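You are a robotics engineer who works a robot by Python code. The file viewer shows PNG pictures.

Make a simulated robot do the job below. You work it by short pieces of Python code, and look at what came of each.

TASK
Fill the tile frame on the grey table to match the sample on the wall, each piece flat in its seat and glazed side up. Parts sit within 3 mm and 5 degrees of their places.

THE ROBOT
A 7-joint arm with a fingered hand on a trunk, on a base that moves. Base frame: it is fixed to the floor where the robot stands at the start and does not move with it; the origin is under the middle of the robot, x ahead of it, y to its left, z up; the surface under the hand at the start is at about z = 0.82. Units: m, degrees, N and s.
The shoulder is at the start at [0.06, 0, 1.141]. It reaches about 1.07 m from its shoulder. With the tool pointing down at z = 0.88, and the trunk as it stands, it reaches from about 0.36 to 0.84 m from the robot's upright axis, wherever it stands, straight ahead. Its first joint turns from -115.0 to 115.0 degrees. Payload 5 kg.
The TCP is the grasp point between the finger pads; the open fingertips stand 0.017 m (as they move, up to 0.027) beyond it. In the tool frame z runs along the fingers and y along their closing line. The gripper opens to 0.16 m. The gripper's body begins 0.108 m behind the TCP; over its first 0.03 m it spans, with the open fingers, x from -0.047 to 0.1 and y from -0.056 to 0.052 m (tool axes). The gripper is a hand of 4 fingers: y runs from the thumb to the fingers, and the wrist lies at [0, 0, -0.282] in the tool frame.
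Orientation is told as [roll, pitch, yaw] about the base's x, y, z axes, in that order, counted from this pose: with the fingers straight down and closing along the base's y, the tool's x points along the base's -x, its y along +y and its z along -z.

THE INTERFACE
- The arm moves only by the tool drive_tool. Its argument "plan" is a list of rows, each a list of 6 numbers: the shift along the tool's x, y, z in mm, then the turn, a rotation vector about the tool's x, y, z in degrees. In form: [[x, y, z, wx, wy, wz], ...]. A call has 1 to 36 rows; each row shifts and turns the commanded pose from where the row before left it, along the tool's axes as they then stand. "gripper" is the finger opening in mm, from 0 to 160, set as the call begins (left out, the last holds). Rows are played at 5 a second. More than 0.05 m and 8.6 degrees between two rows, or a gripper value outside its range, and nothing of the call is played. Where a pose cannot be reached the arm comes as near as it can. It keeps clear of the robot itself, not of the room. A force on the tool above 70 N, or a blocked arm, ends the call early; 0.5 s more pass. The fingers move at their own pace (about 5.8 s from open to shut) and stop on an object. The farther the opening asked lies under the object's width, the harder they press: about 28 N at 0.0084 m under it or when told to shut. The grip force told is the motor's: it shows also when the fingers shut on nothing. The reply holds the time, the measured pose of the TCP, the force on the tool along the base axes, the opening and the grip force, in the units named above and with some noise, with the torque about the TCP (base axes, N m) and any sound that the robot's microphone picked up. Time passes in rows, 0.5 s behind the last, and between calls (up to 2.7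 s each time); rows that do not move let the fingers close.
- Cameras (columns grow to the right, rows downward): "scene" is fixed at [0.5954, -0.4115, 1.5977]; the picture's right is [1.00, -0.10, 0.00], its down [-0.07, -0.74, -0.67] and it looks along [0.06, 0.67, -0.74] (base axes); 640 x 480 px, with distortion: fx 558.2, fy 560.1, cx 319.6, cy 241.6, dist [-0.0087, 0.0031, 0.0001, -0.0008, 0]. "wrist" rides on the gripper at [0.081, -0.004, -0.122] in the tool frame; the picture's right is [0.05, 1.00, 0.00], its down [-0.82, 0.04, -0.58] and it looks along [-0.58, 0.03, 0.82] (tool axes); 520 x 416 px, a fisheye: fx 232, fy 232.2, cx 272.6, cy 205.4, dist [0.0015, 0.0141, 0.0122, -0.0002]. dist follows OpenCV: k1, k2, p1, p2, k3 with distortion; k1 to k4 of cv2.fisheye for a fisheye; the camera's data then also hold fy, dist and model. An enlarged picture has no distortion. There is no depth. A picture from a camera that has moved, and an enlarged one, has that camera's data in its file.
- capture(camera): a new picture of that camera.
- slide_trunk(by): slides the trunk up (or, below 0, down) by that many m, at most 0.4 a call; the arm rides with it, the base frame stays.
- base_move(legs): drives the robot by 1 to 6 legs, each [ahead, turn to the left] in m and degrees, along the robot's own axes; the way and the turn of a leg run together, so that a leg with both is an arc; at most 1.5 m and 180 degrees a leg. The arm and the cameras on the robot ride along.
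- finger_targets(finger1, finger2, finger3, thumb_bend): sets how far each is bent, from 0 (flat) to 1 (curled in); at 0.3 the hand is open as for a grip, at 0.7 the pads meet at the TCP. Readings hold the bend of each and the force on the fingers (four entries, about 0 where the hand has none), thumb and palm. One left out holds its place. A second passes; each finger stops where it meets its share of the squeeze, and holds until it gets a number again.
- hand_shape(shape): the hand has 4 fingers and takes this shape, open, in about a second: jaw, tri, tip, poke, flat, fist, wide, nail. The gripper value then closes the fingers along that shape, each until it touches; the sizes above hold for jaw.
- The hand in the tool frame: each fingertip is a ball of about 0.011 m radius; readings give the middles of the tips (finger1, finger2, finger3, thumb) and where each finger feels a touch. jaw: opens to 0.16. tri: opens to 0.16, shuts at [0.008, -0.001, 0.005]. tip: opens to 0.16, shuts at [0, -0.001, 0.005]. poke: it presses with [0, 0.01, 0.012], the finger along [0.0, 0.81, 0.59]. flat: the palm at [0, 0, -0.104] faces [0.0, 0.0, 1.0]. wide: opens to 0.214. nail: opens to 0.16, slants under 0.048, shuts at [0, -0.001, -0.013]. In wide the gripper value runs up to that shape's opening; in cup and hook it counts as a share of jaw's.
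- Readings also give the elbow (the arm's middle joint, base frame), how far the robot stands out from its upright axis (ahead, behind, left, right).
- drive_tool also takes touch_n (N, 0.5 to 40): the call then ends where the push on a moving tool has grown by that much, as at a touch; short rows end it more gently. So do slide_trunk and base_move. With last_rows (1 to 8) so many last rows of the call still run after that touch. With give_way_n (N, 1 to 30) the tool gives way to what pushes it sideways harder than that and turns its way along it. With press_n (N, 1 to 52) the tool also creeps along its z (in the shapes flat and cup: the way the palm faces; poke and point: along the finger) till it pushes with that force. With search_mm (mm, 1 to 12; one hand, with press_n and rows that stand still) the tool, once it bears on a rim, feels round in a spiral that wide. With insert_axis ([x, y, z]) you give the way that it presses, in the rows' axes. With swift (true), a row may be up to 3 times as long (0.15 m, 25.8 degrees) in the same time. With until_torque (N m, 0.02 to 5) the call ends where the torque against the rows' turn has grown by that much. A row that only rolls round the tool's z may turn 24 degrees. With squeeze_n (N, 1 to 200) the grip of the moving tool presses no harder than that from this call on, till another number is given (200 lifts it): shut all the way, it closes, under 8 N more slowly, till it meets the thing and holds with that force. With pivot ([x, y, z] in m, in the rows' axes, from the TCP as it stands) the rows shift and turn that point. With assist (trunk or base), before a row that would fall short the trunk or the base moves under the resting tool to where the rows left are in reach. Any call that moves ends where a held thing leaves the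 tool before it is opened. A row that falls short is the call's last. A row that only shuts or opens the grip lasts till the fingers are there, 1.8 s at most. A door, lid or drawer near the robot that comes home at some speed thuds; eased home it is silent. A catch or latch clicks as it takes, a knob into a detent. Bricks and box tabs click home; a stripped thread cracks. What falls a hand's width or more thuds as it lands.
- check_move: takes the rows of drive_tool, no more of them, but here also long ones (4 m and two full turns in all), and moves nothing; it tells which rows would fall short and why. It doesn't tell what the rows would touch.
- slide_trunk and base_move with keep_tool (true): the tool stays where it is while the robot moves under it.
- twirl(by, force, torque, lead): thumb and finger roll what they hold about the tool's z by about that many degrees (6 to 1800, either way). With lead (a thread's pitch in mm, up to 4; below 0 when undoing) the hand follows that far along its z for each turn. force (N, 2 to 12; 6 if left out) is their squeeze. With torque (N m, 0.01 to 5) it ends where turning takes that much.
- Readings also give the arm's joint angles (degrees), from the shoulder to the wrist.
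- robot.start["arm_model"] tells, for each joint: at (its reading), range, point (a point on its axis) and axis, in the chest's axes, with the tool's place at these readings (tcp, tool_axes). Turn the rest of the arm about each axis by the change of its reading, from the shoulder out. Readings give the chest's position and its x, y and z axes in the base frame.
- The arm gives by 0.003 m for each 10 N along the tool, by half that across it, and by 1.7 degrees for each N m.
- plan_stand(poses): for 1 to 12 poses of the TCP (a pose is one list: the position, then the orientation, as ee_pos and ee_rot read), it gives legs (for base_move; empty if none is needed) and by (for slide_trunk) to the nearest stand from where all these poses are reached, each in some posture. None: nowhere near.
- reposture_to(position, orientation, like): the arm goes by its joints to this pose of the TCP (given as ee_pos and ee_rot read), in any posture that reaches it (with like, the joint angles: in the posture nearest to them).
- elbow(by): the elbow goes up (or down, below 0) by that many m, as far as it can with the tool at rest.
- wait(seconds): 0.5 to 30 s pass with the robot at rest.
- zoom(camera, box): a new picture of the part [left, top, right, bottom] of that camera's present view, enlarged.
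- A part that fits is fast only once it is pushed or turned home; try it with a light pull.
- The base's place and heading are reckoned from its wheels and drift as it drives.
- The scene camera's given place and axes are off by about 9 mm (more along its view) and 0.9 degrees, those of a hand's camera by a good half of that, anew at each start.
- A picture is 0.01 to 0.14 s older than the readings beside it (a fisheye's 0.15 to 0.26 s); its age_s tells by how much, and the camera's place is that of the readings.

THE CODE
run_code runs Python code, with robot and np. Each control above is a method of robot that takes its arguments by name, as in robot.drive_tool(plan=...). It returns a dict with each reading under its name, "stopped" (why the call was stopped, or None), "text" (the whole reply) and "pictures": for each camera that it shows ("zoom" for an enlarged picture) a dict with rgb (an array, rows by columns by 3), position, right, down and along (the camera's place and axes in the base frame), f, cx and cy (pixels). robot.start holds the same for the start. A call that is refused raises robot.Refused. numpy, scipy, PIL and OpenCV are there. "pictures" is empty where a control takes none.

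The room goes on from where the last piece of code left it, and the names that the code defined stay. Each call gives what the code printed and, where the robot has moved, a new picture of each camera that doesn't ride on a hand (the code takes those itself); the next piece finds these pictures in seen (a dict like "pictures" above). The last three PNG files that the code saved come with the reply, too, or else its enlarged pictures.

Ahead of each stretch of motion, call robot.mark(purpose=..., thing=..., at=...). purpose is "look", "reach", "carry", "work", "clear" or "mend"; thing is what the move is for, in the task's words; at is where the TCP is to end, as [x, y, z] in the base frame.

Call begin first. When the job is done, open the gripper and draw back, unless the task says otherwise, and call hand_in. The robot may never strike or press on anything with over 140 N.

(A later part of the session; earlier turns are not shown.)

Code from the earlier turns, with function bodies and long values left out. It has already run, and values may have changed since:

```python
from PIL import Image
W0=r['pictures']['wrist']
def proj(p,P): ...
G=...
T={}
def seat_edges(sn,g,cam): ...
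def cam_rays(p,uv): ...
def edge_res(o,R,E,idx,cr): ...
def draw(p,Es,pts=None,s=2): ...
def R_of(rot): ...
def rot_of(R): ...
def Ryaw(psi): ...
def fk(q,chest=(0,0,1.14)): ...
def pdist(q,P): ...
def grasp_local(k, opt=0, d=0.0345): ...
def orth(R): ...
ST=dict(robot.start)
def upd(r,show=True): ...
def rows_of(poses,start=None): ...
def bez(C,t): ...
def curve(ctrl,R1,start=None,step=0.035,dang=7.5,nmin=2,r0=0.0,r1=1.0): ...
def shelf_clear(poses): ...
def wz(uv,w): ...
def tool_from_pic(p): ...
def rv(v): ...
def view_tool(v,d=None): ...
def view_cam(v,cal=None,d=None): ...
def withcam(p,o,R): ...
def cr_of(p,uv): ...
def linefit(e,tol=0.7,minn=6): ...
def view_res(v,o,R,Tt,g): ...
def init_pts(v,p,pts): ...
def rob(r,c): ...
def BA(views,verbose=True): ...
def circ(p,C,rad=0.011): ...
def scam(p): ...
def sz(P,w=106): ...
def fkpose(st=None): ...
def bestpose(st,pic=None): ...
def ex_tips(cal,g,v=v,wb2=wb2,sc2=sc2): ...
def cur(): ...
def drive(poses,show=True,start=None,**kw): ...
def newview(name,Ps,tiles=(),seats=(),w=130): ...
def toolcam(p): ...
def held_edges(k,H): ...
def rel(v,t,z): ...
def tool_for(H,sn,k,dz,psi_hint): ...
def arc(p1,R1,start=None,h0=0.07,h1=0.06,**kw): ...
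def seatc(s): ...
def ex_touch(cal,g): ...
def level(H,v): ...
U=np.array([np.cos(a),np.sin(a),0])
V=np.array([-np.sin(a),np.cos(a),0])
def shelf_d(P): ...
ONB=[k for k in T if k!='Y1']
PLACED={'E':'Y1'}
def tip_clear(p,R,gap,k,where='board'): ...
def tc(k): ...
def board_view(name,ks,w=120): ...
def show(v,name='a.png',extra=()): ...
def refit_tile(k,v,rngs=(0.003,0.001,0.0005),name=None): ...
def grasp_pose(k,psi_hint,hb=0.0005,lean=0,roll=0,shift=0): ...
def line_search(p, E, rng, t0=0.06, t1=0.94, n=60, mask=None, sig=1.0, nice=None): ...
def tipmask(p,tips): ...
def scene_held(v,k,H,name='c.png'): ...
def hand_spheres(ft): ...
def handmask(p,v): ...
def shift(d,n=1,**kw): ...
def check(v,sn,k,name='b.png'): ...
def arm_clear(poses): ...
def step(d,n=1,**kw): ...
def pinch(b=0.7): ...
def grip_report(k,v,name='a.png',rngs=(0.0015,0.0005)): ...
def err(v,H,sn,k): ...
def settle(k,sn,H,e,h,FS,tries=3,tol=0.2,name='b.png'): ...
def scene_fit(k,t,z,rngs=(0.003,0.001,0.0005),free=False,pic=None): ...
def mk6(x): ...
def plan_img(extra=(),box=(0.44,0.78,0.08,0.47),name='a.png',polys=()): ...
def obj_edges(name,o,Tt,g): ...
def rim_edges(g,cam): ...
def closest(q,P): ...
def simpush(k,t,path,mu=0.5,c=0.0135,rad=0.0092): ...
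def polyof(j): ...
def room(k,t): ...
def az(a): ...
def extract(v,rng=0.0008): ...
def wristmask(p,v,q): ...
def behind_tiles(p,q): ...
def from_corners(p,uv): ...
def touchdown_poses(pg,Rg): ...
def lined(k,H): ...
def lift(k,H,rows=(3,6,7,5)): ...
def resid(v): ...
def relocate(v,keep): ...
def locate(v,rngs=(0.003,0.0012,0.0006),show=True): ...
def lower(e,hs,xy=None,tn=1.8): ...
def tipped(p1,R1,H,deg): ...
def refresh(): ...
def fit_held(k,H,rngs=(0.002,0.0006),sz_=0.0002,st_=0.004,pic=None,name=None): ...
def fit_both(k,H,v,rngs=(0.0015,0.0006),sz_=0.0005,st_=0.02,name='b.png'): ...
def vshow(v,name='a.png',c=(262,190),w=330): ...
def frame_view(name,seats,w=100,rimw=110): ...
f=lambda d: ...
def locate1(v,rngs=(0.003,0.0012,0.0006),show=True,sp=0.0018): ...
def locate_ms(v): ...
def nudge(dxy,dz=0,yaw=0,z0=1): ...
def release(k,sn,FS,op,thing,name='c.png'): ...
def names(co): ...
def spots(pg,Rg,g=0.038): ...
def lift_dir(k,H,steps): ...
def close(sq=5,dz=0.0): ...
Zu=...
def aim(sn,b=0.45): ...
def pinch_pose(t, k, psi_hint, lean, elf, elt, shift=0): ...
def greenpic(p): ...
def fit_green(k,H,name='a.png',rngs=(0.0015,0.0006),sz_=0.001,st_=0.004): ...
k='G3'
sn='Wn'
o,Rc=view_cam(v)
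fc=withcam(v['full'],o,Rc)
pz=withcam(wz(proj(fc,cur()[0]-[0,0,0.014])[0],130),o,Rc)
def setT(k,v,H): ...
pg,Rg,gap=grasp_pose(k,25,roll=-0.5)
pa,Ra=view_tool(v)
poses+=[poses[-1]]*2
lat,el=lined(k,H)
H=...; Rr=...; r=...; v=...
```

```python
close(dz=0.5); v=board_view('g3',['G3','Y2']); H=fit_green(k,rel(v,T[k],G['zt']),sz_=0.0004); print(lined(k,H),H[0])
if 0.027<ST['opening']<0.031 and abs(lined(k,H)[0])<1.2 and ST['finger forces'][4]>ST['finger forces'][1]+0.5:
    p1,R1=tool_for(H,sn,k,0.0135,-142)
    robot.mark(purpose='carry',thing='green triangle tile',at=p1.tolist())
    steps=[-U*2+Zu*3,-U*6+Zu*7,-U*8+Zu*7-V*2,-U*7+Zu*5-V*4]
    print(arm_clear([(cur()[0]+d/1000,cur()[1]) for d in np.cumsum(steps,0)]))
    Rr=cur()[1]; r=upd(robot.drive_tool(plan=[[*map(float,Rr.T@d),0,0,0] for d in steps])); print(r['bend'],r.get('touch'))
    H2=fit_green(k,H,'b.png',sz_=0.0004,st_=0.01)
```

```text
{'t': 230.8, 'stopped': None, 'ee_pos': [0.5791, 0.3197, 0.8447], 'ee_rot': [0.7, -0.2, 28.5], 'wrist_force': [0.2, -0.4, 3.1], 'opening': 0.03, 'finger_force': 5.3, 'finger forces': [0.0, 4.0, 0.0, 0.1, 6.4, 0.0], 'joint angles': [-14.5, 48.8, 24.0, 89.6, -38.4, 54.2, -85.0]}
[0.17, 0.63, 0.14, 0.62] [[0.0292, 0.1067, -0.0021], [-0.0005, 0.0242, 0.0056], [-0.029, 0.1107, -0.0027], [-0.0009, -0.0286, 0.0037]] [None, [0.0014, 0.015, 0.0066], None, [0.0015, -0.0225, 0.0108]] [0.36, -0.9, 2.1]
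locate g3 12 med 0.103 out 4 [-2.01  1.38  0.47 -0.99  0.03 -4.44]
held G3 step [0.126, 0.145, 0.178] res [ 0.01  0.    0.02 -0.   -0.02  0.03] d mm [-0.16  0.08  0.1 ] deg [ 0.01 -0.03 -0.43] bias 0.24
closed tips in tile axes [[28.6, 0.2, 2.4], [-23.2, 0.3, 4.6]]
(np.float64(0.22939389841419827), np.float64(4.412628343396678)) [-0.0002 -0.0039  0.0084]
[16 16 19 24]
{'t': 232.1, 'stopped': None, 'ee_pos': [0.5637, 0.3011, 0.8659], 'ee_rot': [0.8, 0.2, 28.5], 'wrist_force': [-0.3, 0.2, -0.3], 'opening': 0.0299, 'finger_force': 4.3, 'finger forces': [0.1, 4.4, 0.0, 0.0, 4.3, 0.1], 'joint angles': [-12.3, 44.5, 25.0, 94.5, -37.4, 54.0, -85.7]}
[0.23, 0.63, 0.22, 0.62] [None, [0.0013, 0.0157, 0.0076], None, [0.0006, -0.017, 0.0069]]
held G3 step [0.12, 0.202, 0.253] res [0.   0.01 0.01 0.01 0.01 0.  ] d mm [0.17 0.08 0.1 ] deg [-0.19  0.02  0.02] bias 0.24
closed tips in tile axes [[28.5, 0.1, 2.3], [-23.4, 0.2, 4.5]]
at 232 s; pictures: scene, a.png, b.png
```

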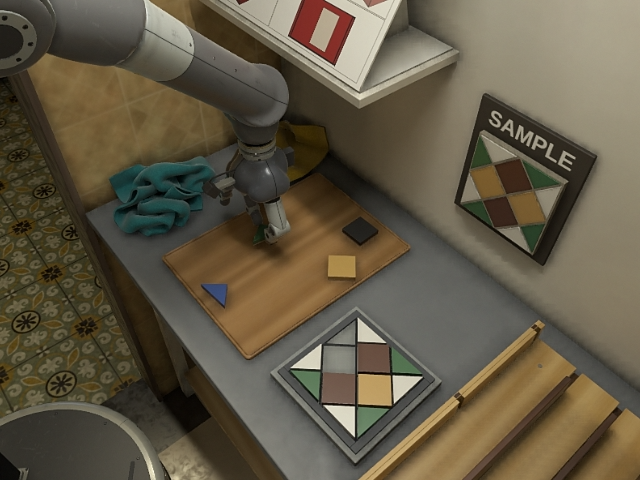

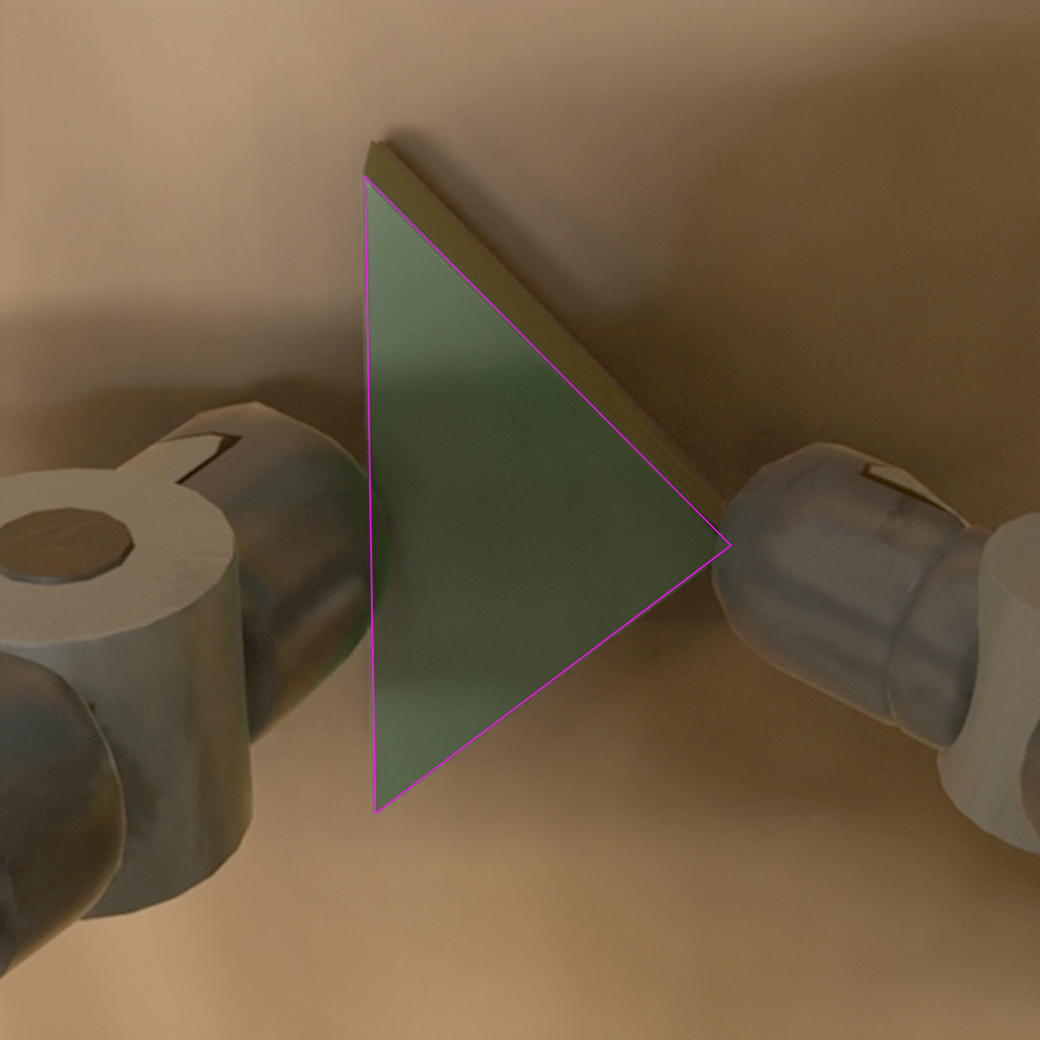

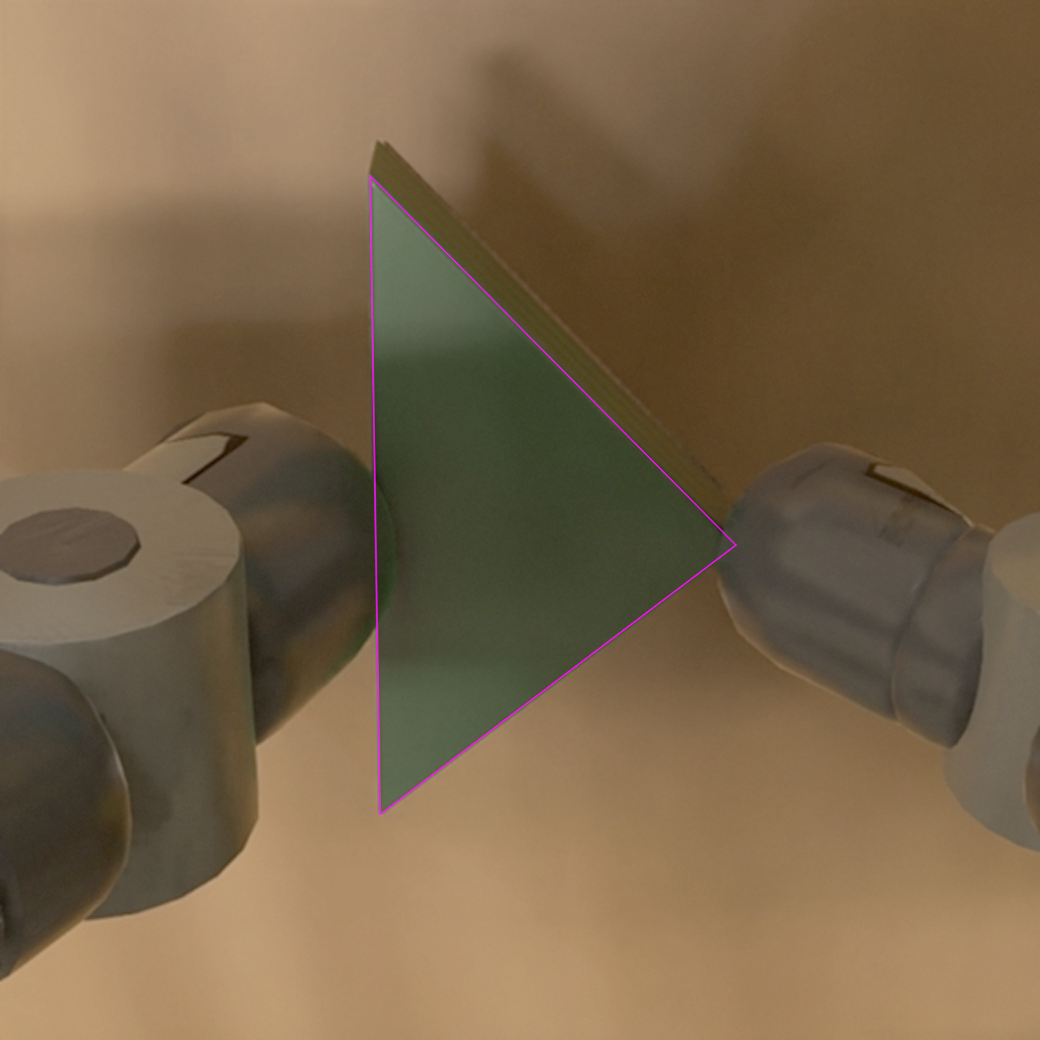

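```python
ONB.remove(k)
def alongray(H,dz):
    c=toolcam(W0)['position']; d=H[0]-c; return (H[0]+d/d[2]*dz/1000,H[1])
H2=alongray(H2,-0.8)
p1,R1=tool_for((H2[0],H[1]),sn,k,0.0145,-142); p1[:2]+=aim(sn)/1000
pa,Ra=cur()
poses=curve([pa-U*0.012+[0,0,0.012],pa-U*0.02-V*0.02+[0,0,0.012],p1+[0,0,0.008],p1+[0,0,0.008],p1],R1,step=0.03,dang=8.3,r0=0.02,r1=0.98); poses+=[poses[-1]]*3
print(len(poses),[round(rot_of(R)[2]) for p,R in poses],arm_clear(poses),np.round([p[2] for p,R in poses],3))
cm=robot.check_move(plan=rows_of(poses))['text']; print(cm[:300])
if arm_clear(poses).min()>=18 and cm.startswith('every') and len(poses)<=36:
    r=drive(poses); print(r['bend'],r.get('touch'))
    FS=['W']
    v=frame_view('f',FS); H3=fit_both(k,H2,v,rngs=(0.001,0.0005),sz_=0.0006,st_=0.008); e=err(v,H3,sn,k); Hg=fit_green(k,H3,sz_=0.0001); err(v,Hg,sn,k); print(aim(sn))
```

```text
32 [29, 26, 22, 17, 12, 6, 0, -6, -13, -21, -29, -36, -45, -53, -61, -69, -77, -85, -93, -100, -107, -114, -120, -126, -131, -136, -140, -142, -142, -142, -142, -142] [25 27 29 30 32 33 35 36 37 38 39 40 41 41 42 42 43 44 47 51 56 61 67 72 78 82 87 91 93 93 93 93] [0.868 0.87  0.872 0.873 0.874 0.874 0.875 0.875 0.876 0.876 0.876 0.876 0.876 0.876 0.876 0.876 0.876 0.876 0.876 0.876 0.876 0.876 0.876 0.875 0.875 0.874
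 0.874 0.872 0.869 0.869 0.869 0.869]
every row is in reach
fingertips at the last pose, as now bent (base frame): [[0.779, 0.009, 0.87], [0.709, 0.05, 0.865], [0.731, -0.028, 0.87], [0.677, 0.092, 0.866]]
{'t': 239.0, 'stopped': None, 'ee_pos': [0.6948, 0.0701, 0.8697], 'ee_rot': [0.5, 0.0, -142.6], 'wrist_force': [-0.4, 0.0, 0.4], 'opening': 0.0299, 'finger_force': 5.2, 'finger forces': [0.0, 4.4, 0.1, 0.0, 4.3, 0.0], 'joint angles': [-16.2, 48.2, -14.6, 82.6, -2.4, 59.2, 34.5]}
[0.23, 0.63, 0.22, 0.62] [None, [0.0002, 0.0156, 0.0064], None, [0.0001, -0.0169, 0.0071]]
locate f 82 med 0.072 out 0 [ 0.1   0.24 -0.37 -1.35  0.69 -1.02]
both G3 [0.098, 0.12, 0.088] [0.129, 0.082] res [-0.09  0.07  0.06 -0.14 -0.02  0.01  0.05 -0.01 -0.03  0.03] d mm [0.05 0.57 0.3 ] deg [-0.06 -0.18  0.52] bias [-0.04  0.13]
tile vs seat: xy mm [0.82 2.55] height 15.93 yaw 0.25 tilt [-0.02  0.16] gaps [ 0.25 -0.86  3.3 ] corner z [16.  15.9 15.9]
held G3 step [0.05, 0.069, 0.061] res [-0.06  0.05  0.04 -0.05 -0.01  0.  ] d mm [-0.02 -0.27 -0.  ] deg [-0.   -0.05 -0.28] bias 0.0
closed tips in tile axes [[28.4, -0.8, 1.1], [-23.4, -0.5, 3.5]]
tile vs seat: xy mm [0.6 2.4] height 15.93 yaw -0.03 tilt [-0.05  0.2 ] gaps [ 0.49 -0.74  3.25] corner z [16.  15.8 15.9]
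[-0.2753  0.356 ]
at 239 s; pictures: scene, b.png, a.png
```

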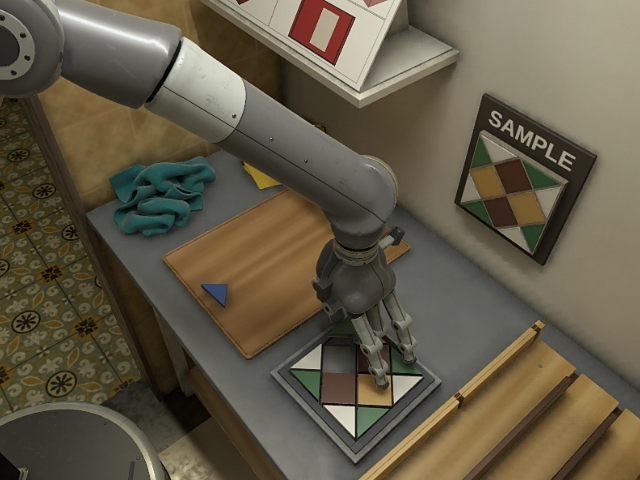

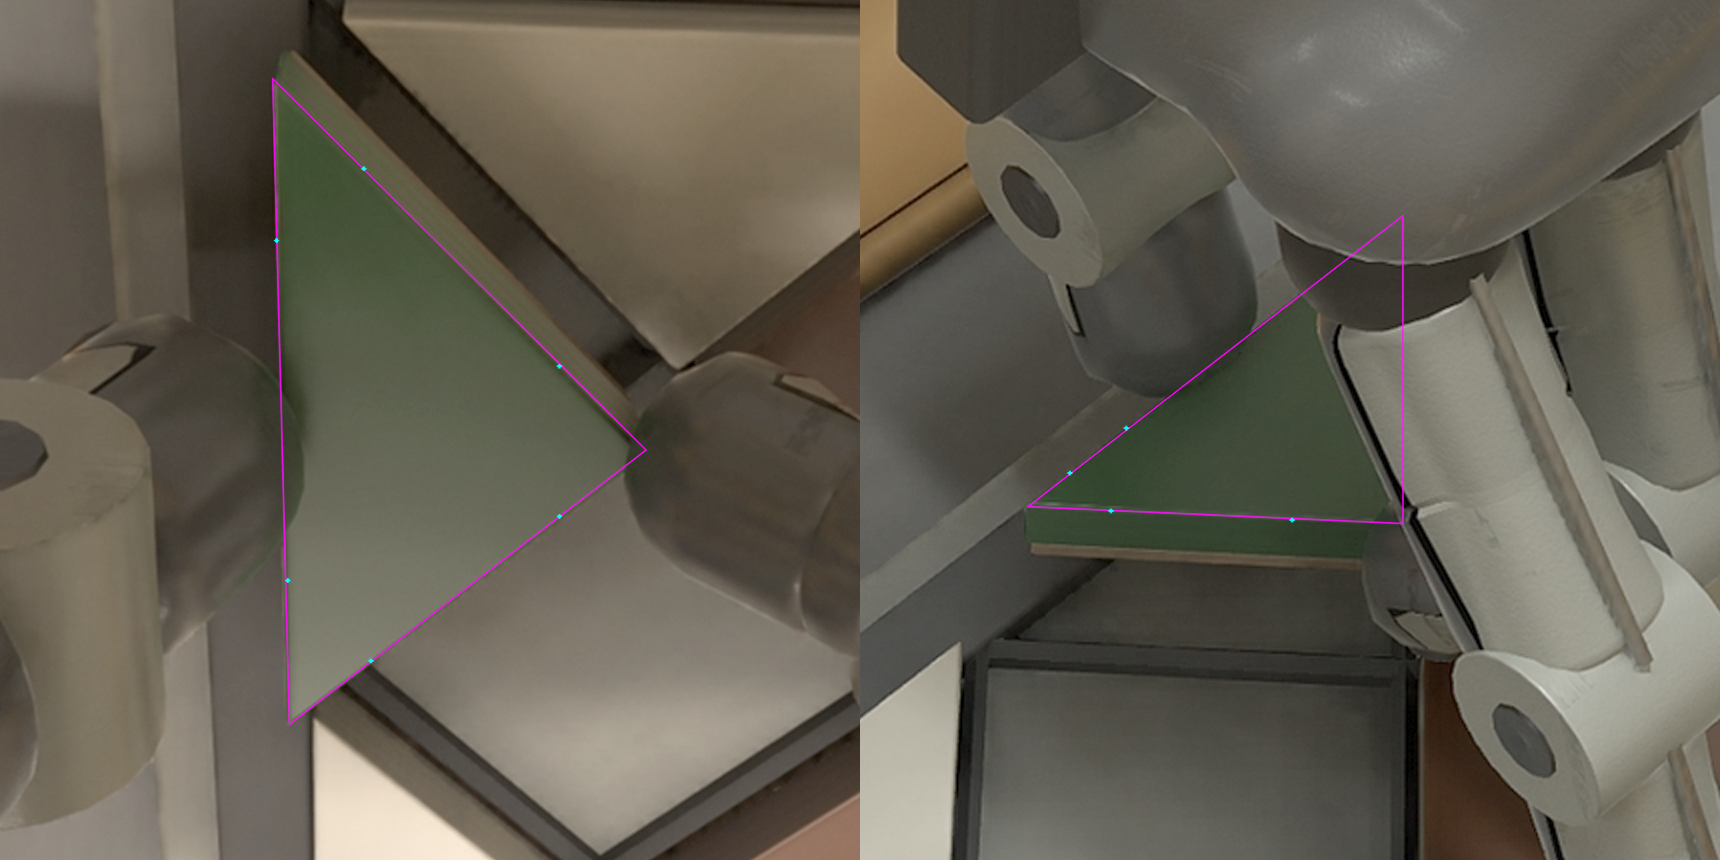

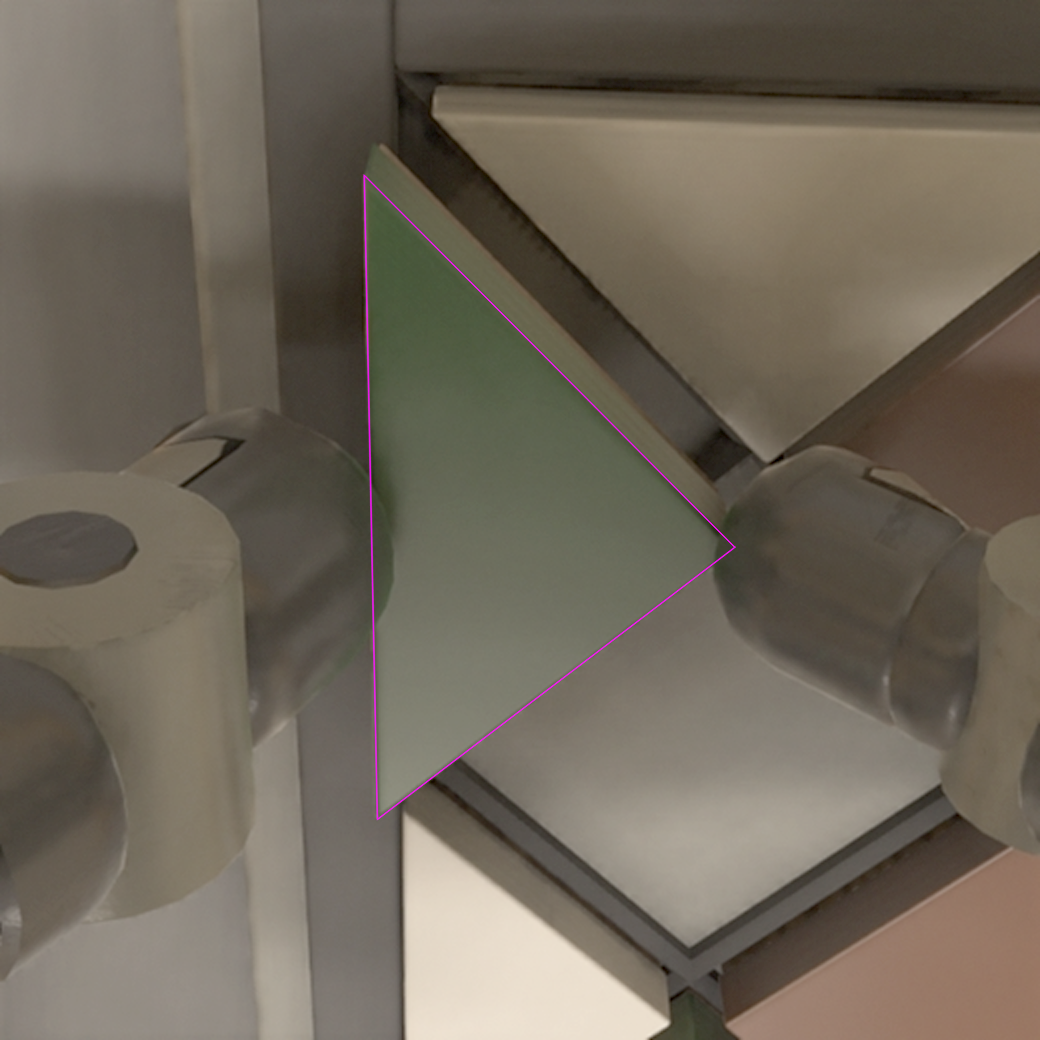

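```python
nudge([-0.65,-1.7],-3.5,z0=3)
v=frame_view('f',FS); H4=fit_both(k,H3,v,rngs=(0.001,0.0005),sz_=0.0004,st_=0.008); err(v,H4,sn,k); Hg=fit_green(k,H2,sz_=0.0001); e=err(v,Hg,sn,k)
if e['gap']>0.1 and np.linalg.norm(e['xy']-aim(sn))<0.5:
    v=release(k,sn,FS,37,'green triangle tile')
```

```text
{'t': 239.8, 'stopped': None, 'ee_pos': [0.6942, 0.0686, 0.8674], 'ee_rot': [0.5, 0.0, -142.6], 'wrist_force': [-0.3, -0.9, -0.8], 'opening': 0.0299, 'finger_force': 5.3, 'finger forces': [0.0, 4.4, 0.0, 0.1, 4.3, 0.0], 'joint angles': [-16.0, 48.3, -14.5, 83.0, -2.2, 58.6, 34.5]}
[None, [0.0011, 0.0159, 0.0072], None, [0.0002, -0.0186, 0.0072]]
locate f 86 med 0.069 out 2 [ 0.22  0.31 -0.77 -0.79  0.29 -0.26]
both G3 [0.082, 0.139, 0.094] [0.161, 0.1] res [-0.07  0.05  0.06 -0.12 -0.03  0.01 -0.    0.05 -0.01  0.03] d mm [-0.03 -0.01 -0.04] deg [-0.   -0.15  0.04] bias [-0.04  0.16]
tile vs seat: xy mm [-0.37  0.68] height 12.33 yaw 0.3 tilt [-0.12  0.25] gaps [ 1.18 -0.13  1.25] corner z [12.4 12.2 12.3]
held G3 step [0.047, 0.075, 0.068] res [-0.04  0.04  0.03 -0.04 -0.01  0.01] d mm [ 0.03  0.02 -0.  ] deg [-0.01 -0.04  0.14] bias 0.06
closed tips in tile axes [[28.4, -0.4, 1.4], [-23.4, -0.2, 3.7]]
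tile vs seat: xy mm [-0.82  0.39] height 12.06 yaw -0.12 tilt [ 0.01 -0.01] gaps [ 1.59 -0.08  1.06] corner z [12.1 12.1 12.1]
at 240 s; pictures: scene, b.png, a.png
```

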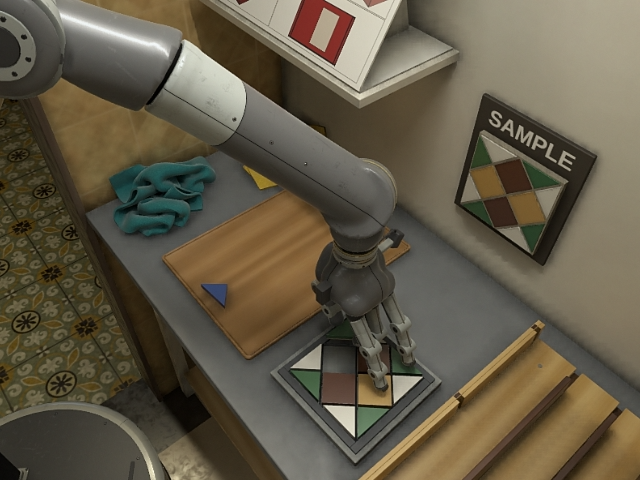

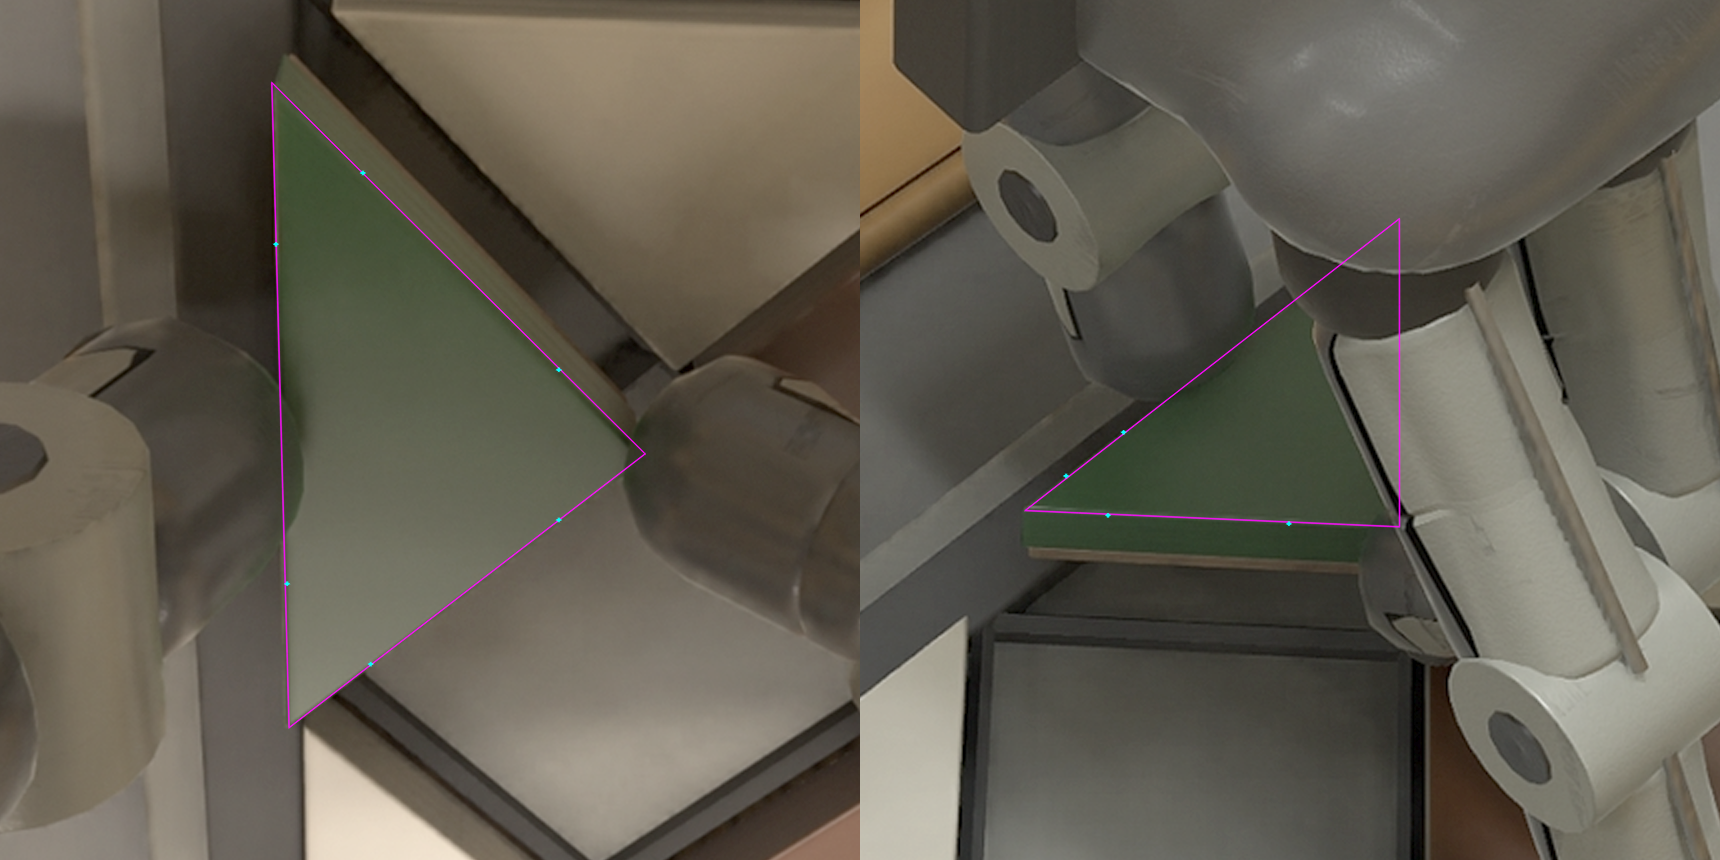

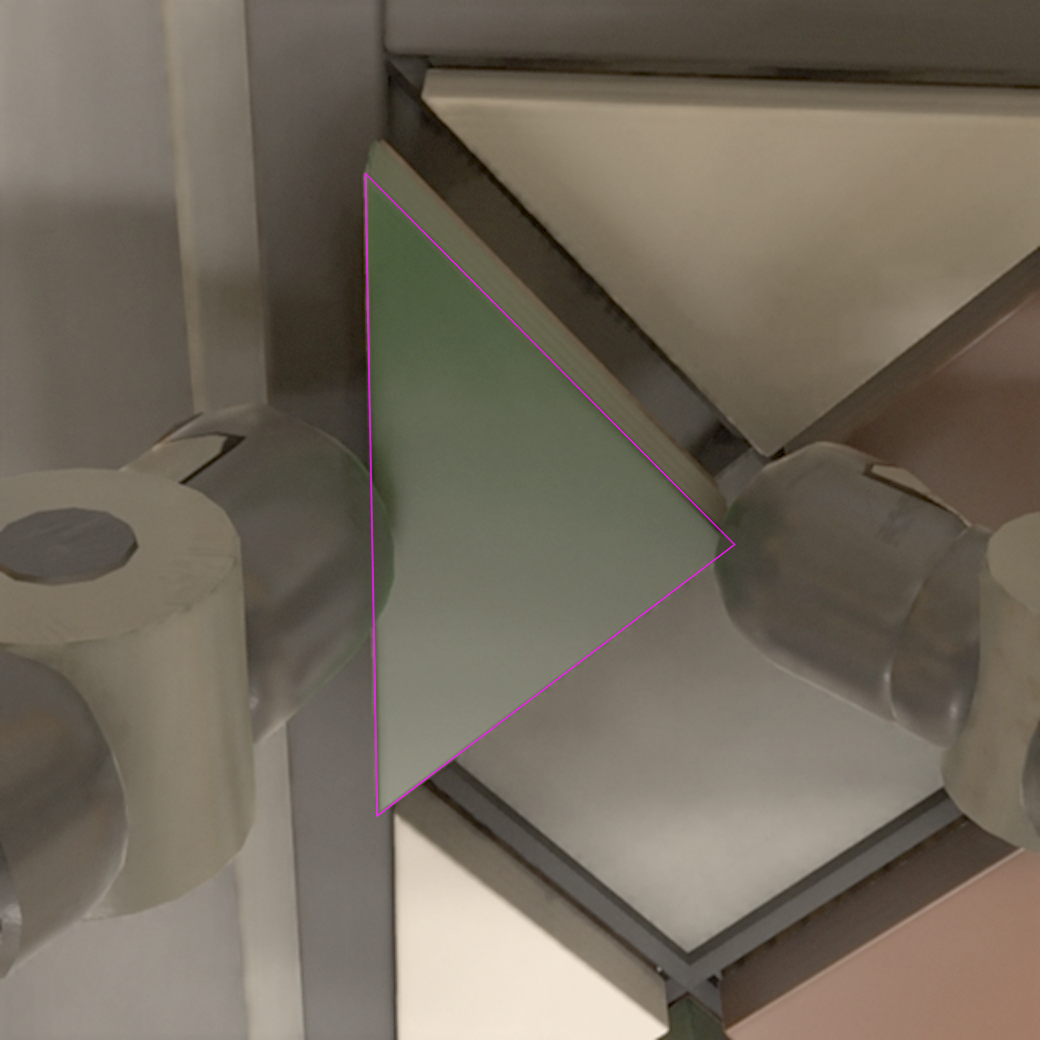

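```python
v=release(k,sn,FS,37,'green triangle tile')
```

```text
{'t': 241.1, 'stopped': None, 'ee_pos': [0.6942, 0.0686, 0.8676], 'ee_rot': [0.6, 0.0, -142.6], 'wrist_force': [0.3, -0.4, 0.4], 'opening': 0.0365, 'finger_force': 0.0, 'finger forces': [0.0, 0.1, 0.0, 0.0, 0.0, 0.0], 'joint angles': [-16.0, 48.3, -14.5, 83.0, -2.2, 58.6, 34.5]}
[0.03, 0.61, 0.03, 0.61] [[0.0309, 0.1228, -0.0131], [-0.0001, 0.0293, 0.0062], [-0.0304, 0.1224, -0.0114], [0.0003, -0.0303, 0.003]] None 24]
robot x, y, heading: [0.0015, 0.0028, 0.1]
stands out: [0.81, 0.302, 0.345, 0.345]
chest position: [-0.0003, -0.0008, 1.1406]
chest axes: [[1.0, 0.0, 0.0], [0.0, 1.0, -0.0001], [0.0, 0.0001, 1.0]]
locate f 94 med 0.068 out 0 [ 0.31  0.25 -0.66 -0.72 -0.17 -0.35]
both G3 [0.056, 0.243, 0.075] [0.162, 0.142] res [-0.15  0.13  0.05 -0.06  0.01 -0.01  0.06 -0.04 -0.02  0.03] d mm [ 0.72  0.01 -0.52] deg [-0.88 -1.26  0.03] bias [0.05 0.14]
tile vs seat: xy mm [ 0.47 -0.88] height -0.51 yaw 0.04 tilt [-0.08  1.53] gaps [ 0.22  1.78 -0.03] corner z [-0.1 -1.3 -0.3]
at 241 s; pictures: scene, c.png
```

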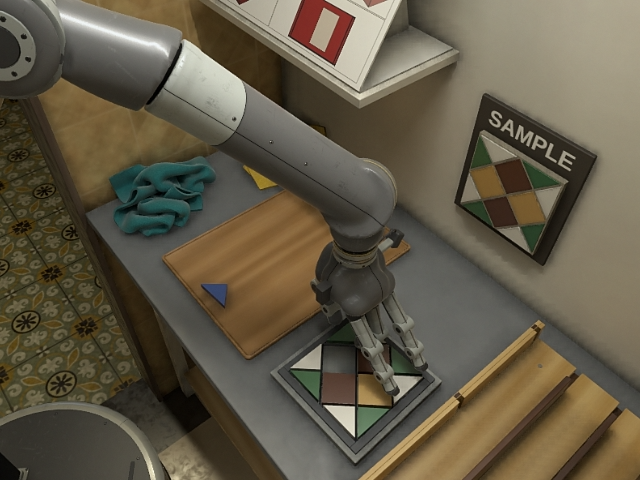

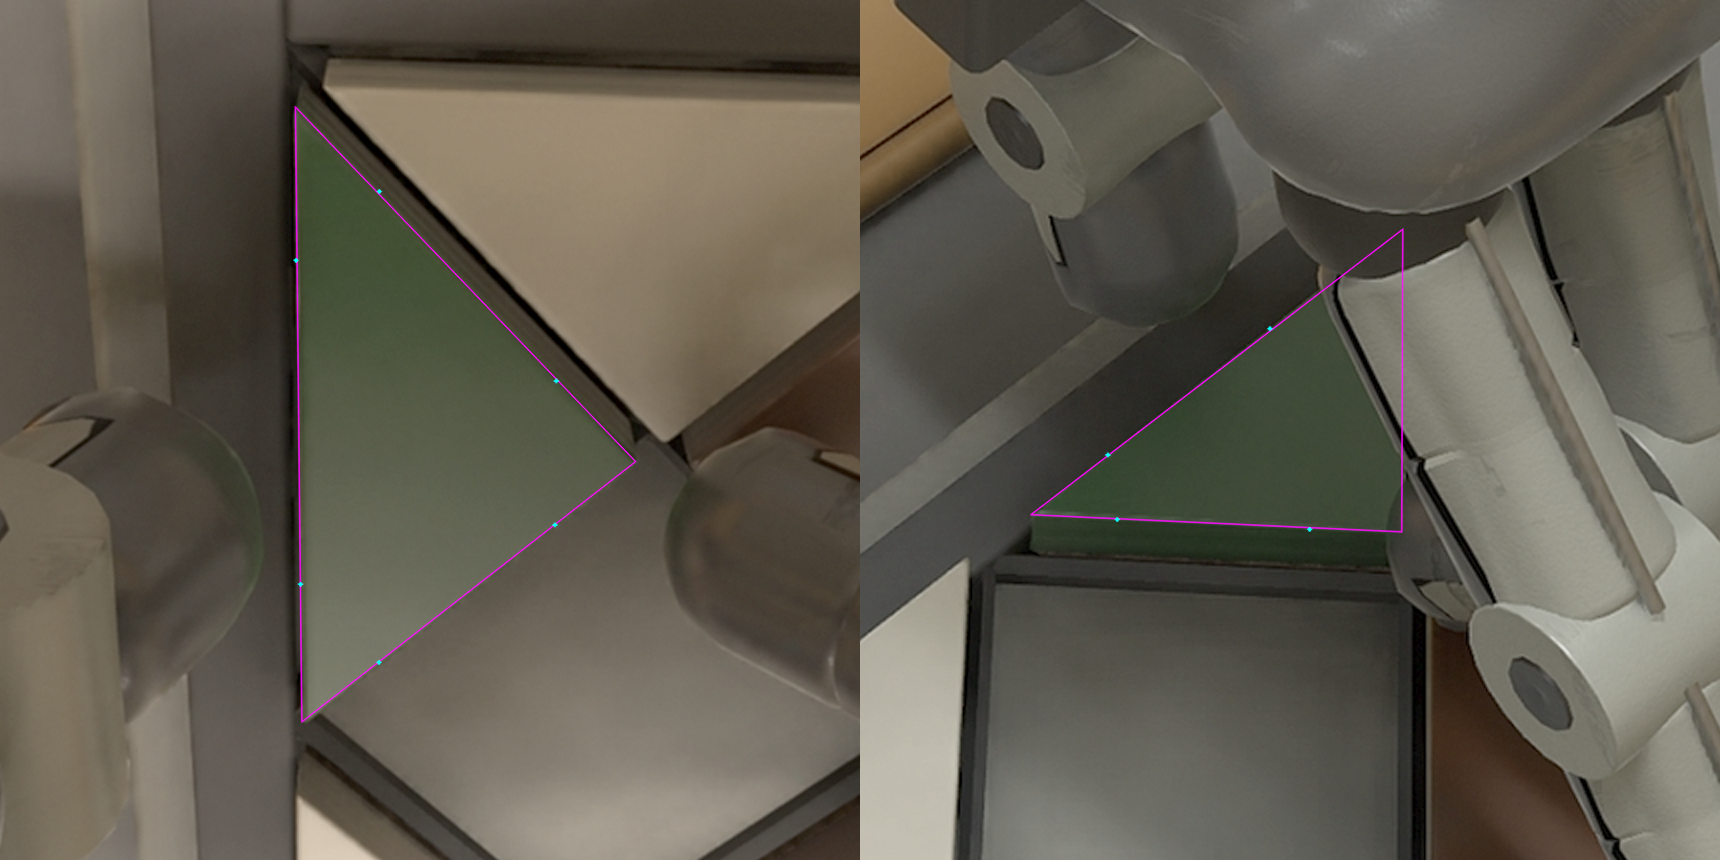

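```python
PLACED['Wn']='G3'
k='Y2'; sn='W'
for ln in(8,10,12,14,16):
    print(ln,[arm_clear([pinch_pose(T[k]+np.r_[az(173.5)[:2]*d,0],k,-97,ln,el,el+2.3)])[0] for d,el in((0,17),(0,10),(0,4.5),(0.02,4.5),(0.04,4.5),(0.06,4.5))])
for ln in(0,2,4,6):
    print(ln,[arm_clear([pinch_pose(T[k]+np.r_[az(173.5)[:2]*d,0],k,-97,ln,el,el+1.8)])[0] for d,el in((0.02,4),(0.03,4),(0.04,4),(0.05,4),(0.06,4),(0.065,4))])
phv,Rh=pinch_pose(T[k],k,-97,14,17,19); pa,Ra=cur()
poses=curve([pa+[0,0,0.025],phv+[0,-0.04,0.02],phv+[0,0,0.004],phv],Rh,step=0.03,r0=0.05,r1=0.85); poses+=[poses[-1]]*3
ft_=np.array([np.array(ST['fingertips'])@R.T+p for p,R in poses])
print(arm_clear(poses),np.round(ft_[:,:,2].min(1),3),rot_of(Rh)); print(robot.check_move(plan=rows_of(poses))['text'][:300])
```

```text
8 [np.int64(-1), np.int64(4), np.int64(8), np.int64(14), np.int64(24), np.int64(37)]
10 [np.int64(7), np.int64(11), np.int64(15), np.int64(21), np.int64(31), np.int64(43)]
12 [np.int64(16), np.int64(20), np.int64(24), np.int64(28), np.int64(37), np.int64(49)]
14 [np.int64(25), np.int64(29), np.int64(32), np.int64(36), np.int64(45), np.int64(56)]
16 [np.int64(34), np.int64(38), np.int64(41), np.int64(45), np.int64(53), np.int64(64)]
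0 [np.int64(-2), np.int64(2), np.int64(6), np.int64(10), np.int64(16), np.int64(18)]
2 [np.int64(1), np.int64(5), np.int64(10), np.int64(15), np.int64(21), np.int64(24)]
4 [np.int64(5), np.int64(10), np.int64(15), np.int64(20), np.int64(26), np.int64(29)]
6 [np.int64(10), np.int64(15), np.int64(20), np.int64(26), np.int64(32), np.int64(35)]
[90 85 78 71 64 56 49 43 36 28 25 25 25 25] [0.868 0.872 0.874 0.874 0.873 0.871 0.868 0.865 0.862 0.858 0.854 0.854 0.854 0.854] [  0.1988  13.9999 -96.9057]
every row is in reach
fingertips at the last pose, as now bent (base frame): [[0.825, 0.23, 0.88], [0.729, 0.216, 0.854], [0.818, 0.172, 0.864], [0.67, 0.223, 0.855]]
at 241 s; pictures: scene
```

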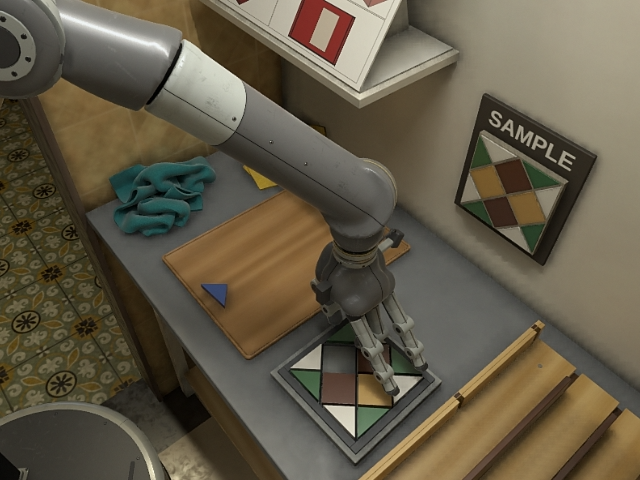

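```python
robot.mark(purpose='reach',thing='yellow square tile',at=(phv-[0,0,0.013]).tolist())
r=drive(poses,gripper=55); print(r['bend'],r.get('touch'),r['fingertips'])
v=board_view('y2',['Y2','K']); H=grip_report(k,v); print(view_tool(v)[0]-phv,cur()[0]-phv)
```

```text
{'t': 244.1, 'stopped': None, 'ee_pos': [0.701, 0.2184, 0.8593], 'ee_rot': [0.1, 13.7, -97.0], 'wrist_force': [-0.5, 0.4, -0.3], 'opening': 0.0543, 'finger_force': 0.1, 'finger forces': [0.0, 0.0, 0.0, 0.1, 0.0, 0.0], 'joint angles': [-10.1, 50.7, 5.3, 79.5, -1.9, 53.2, -2.0]}
[0.01, 0.56, 0.02, 0.56] None [[0.03, 0.125, -0.0148], [-0.0004, 0.038, 0.0059], [-0.0305, 0.1237, -0.0127], [0.0, -0.0396, 0.0047]]
locate y2 16 med 0.083 out 0 [-0.28  0.98 -0.6  -0.08 -0.2   0.81]
held Y2 step [0.194, 0.155, 0.136, 0.196] res [ 0.03 -0.17 -0.02  0.17 -0.08 -0.07  0.07  0.08] d mm [-0.06 -0.1   0.  ] deg [ 0.   -0.25  0.04] bias 0.07
tips in tile axes mm [[-0.1, -37.5, 16.3], [0.2, 40.1, 17.2]]
[-0.0004 -0.     -0.0011] [-0.0003 -0.0011 -0.0007]
at 244 s; pictures: scene, a.png
```

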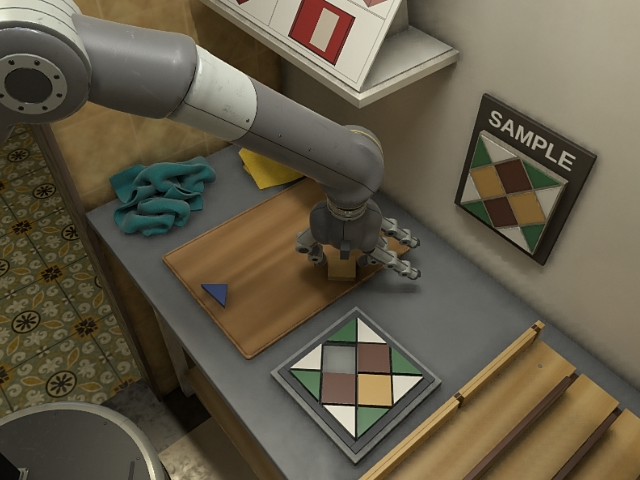

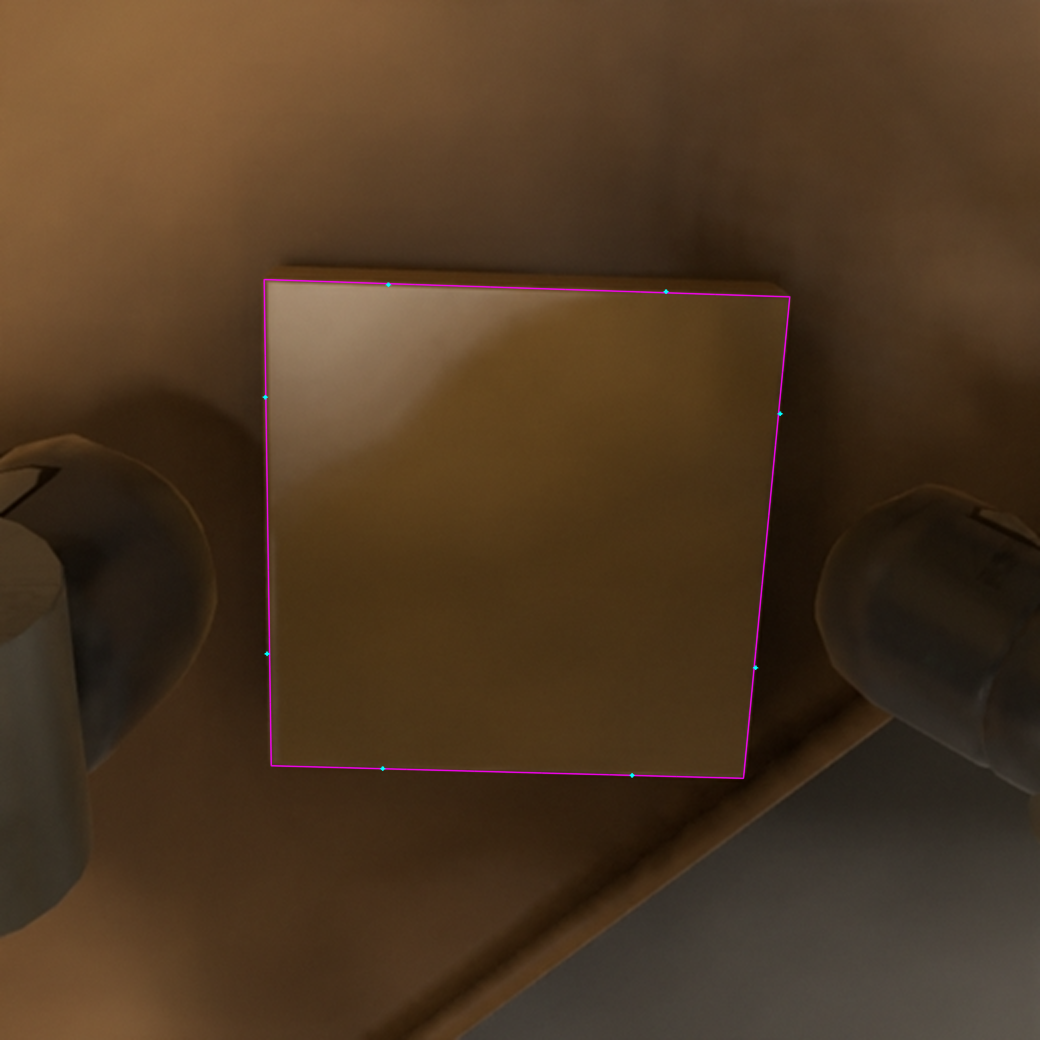

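```python
sched=[(0,13.4,12),(0,12.5,7.5),(0,12,5.3),(1.5,11.6,4.9),(5,11,4.9),(11,10,4.9),(19,8.6,4.9),(28,7,4.8),(37,5.3,4.7),(46,3.6,4.6),(54,2.1,4.5),(60,1,4.5),(64,0.3,4.5),(66,0,4.5)]
poses=[pinch_pose(T[k]+np.r_[az(173.5)[:2]*d/1000,0],k,-97,ln,el,el+1.8) for d,ln,el in sched]; poses+=[poses[-1]]*3
print(arm_clear(poses),rot_of(poses[-1][1]))
robot.mark(purpose='work',thing='yellow square tile',at=poses[-1][0].tolist())
r=drive(poses,start=view_tool(v)); print(r['bend'],r.get('touch'))
T[k]=T[k]+np.r_[az(173.5)[:2]*0.063,0]
v=board_view('y2',['K','BL']); refit_tile(k,v,rngs=(0.004,0.0015,0.0005),name='b.png'); print(T[k],np.degrees(T[k][2])); H=grip_report(k,v)
```

```text
[25 24 23 22 20 18 16 16 16 17 17 18 18 19 19 19 19] [  0.4163  -0.     -96.4905]
{'t': 247.6, 'stopped': None, 'ee_pos': [0.6358, 0.2266, 0.8484], 'ee_rot': [0.2, 0.2, -96.5], 'wrist_force': [0.9, -0.5, 0.0], 'opening': 0.0547, 'finger_force': 0.0, 'finger forces': [0.1, 0.2, 0.0, 0.0, 0.1, 0.1], 'joint angles': [-24.0, 46.8, -3.6, 87.9, -10.0, 52.6, 11.4]}
[0.01, 0.56, 0.02, 0.56] [None, [-0.0006, 0.029, 0.0095], None, None]
locate y2 10 med 0.04 out 0 [-0.27  1.08  0.15 -0.3  -1.23 -0.38]
held Y2 step [0.096, 0.095, 0.06, 0.146] res [-0.07  0.04  0.14 -0.1  -0.03 -0.01 -0.05  0.09] d mm [-0.06 -0.27  0.01] deg [-0.03 -0.05 -2.46] bias 0.12
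[0.6389 0.2267 1.4146] 81.05286718829714
held Y2 step [0.094, 0.091, 0.06, 0.143] res [-0.04 -0.03  0.04  0.03 -0.03 -0.04  0.03  0.05] d mm [-0.    0.12  0.04] deg [-0.04 -0.24 -0.26] bias 0.18
tips in tile axes mm [[1.6, -33.6, 5.0], [-2.1, 43.9, 5.9]]
at 248 s; pictures: scene, b.png, a.png
```

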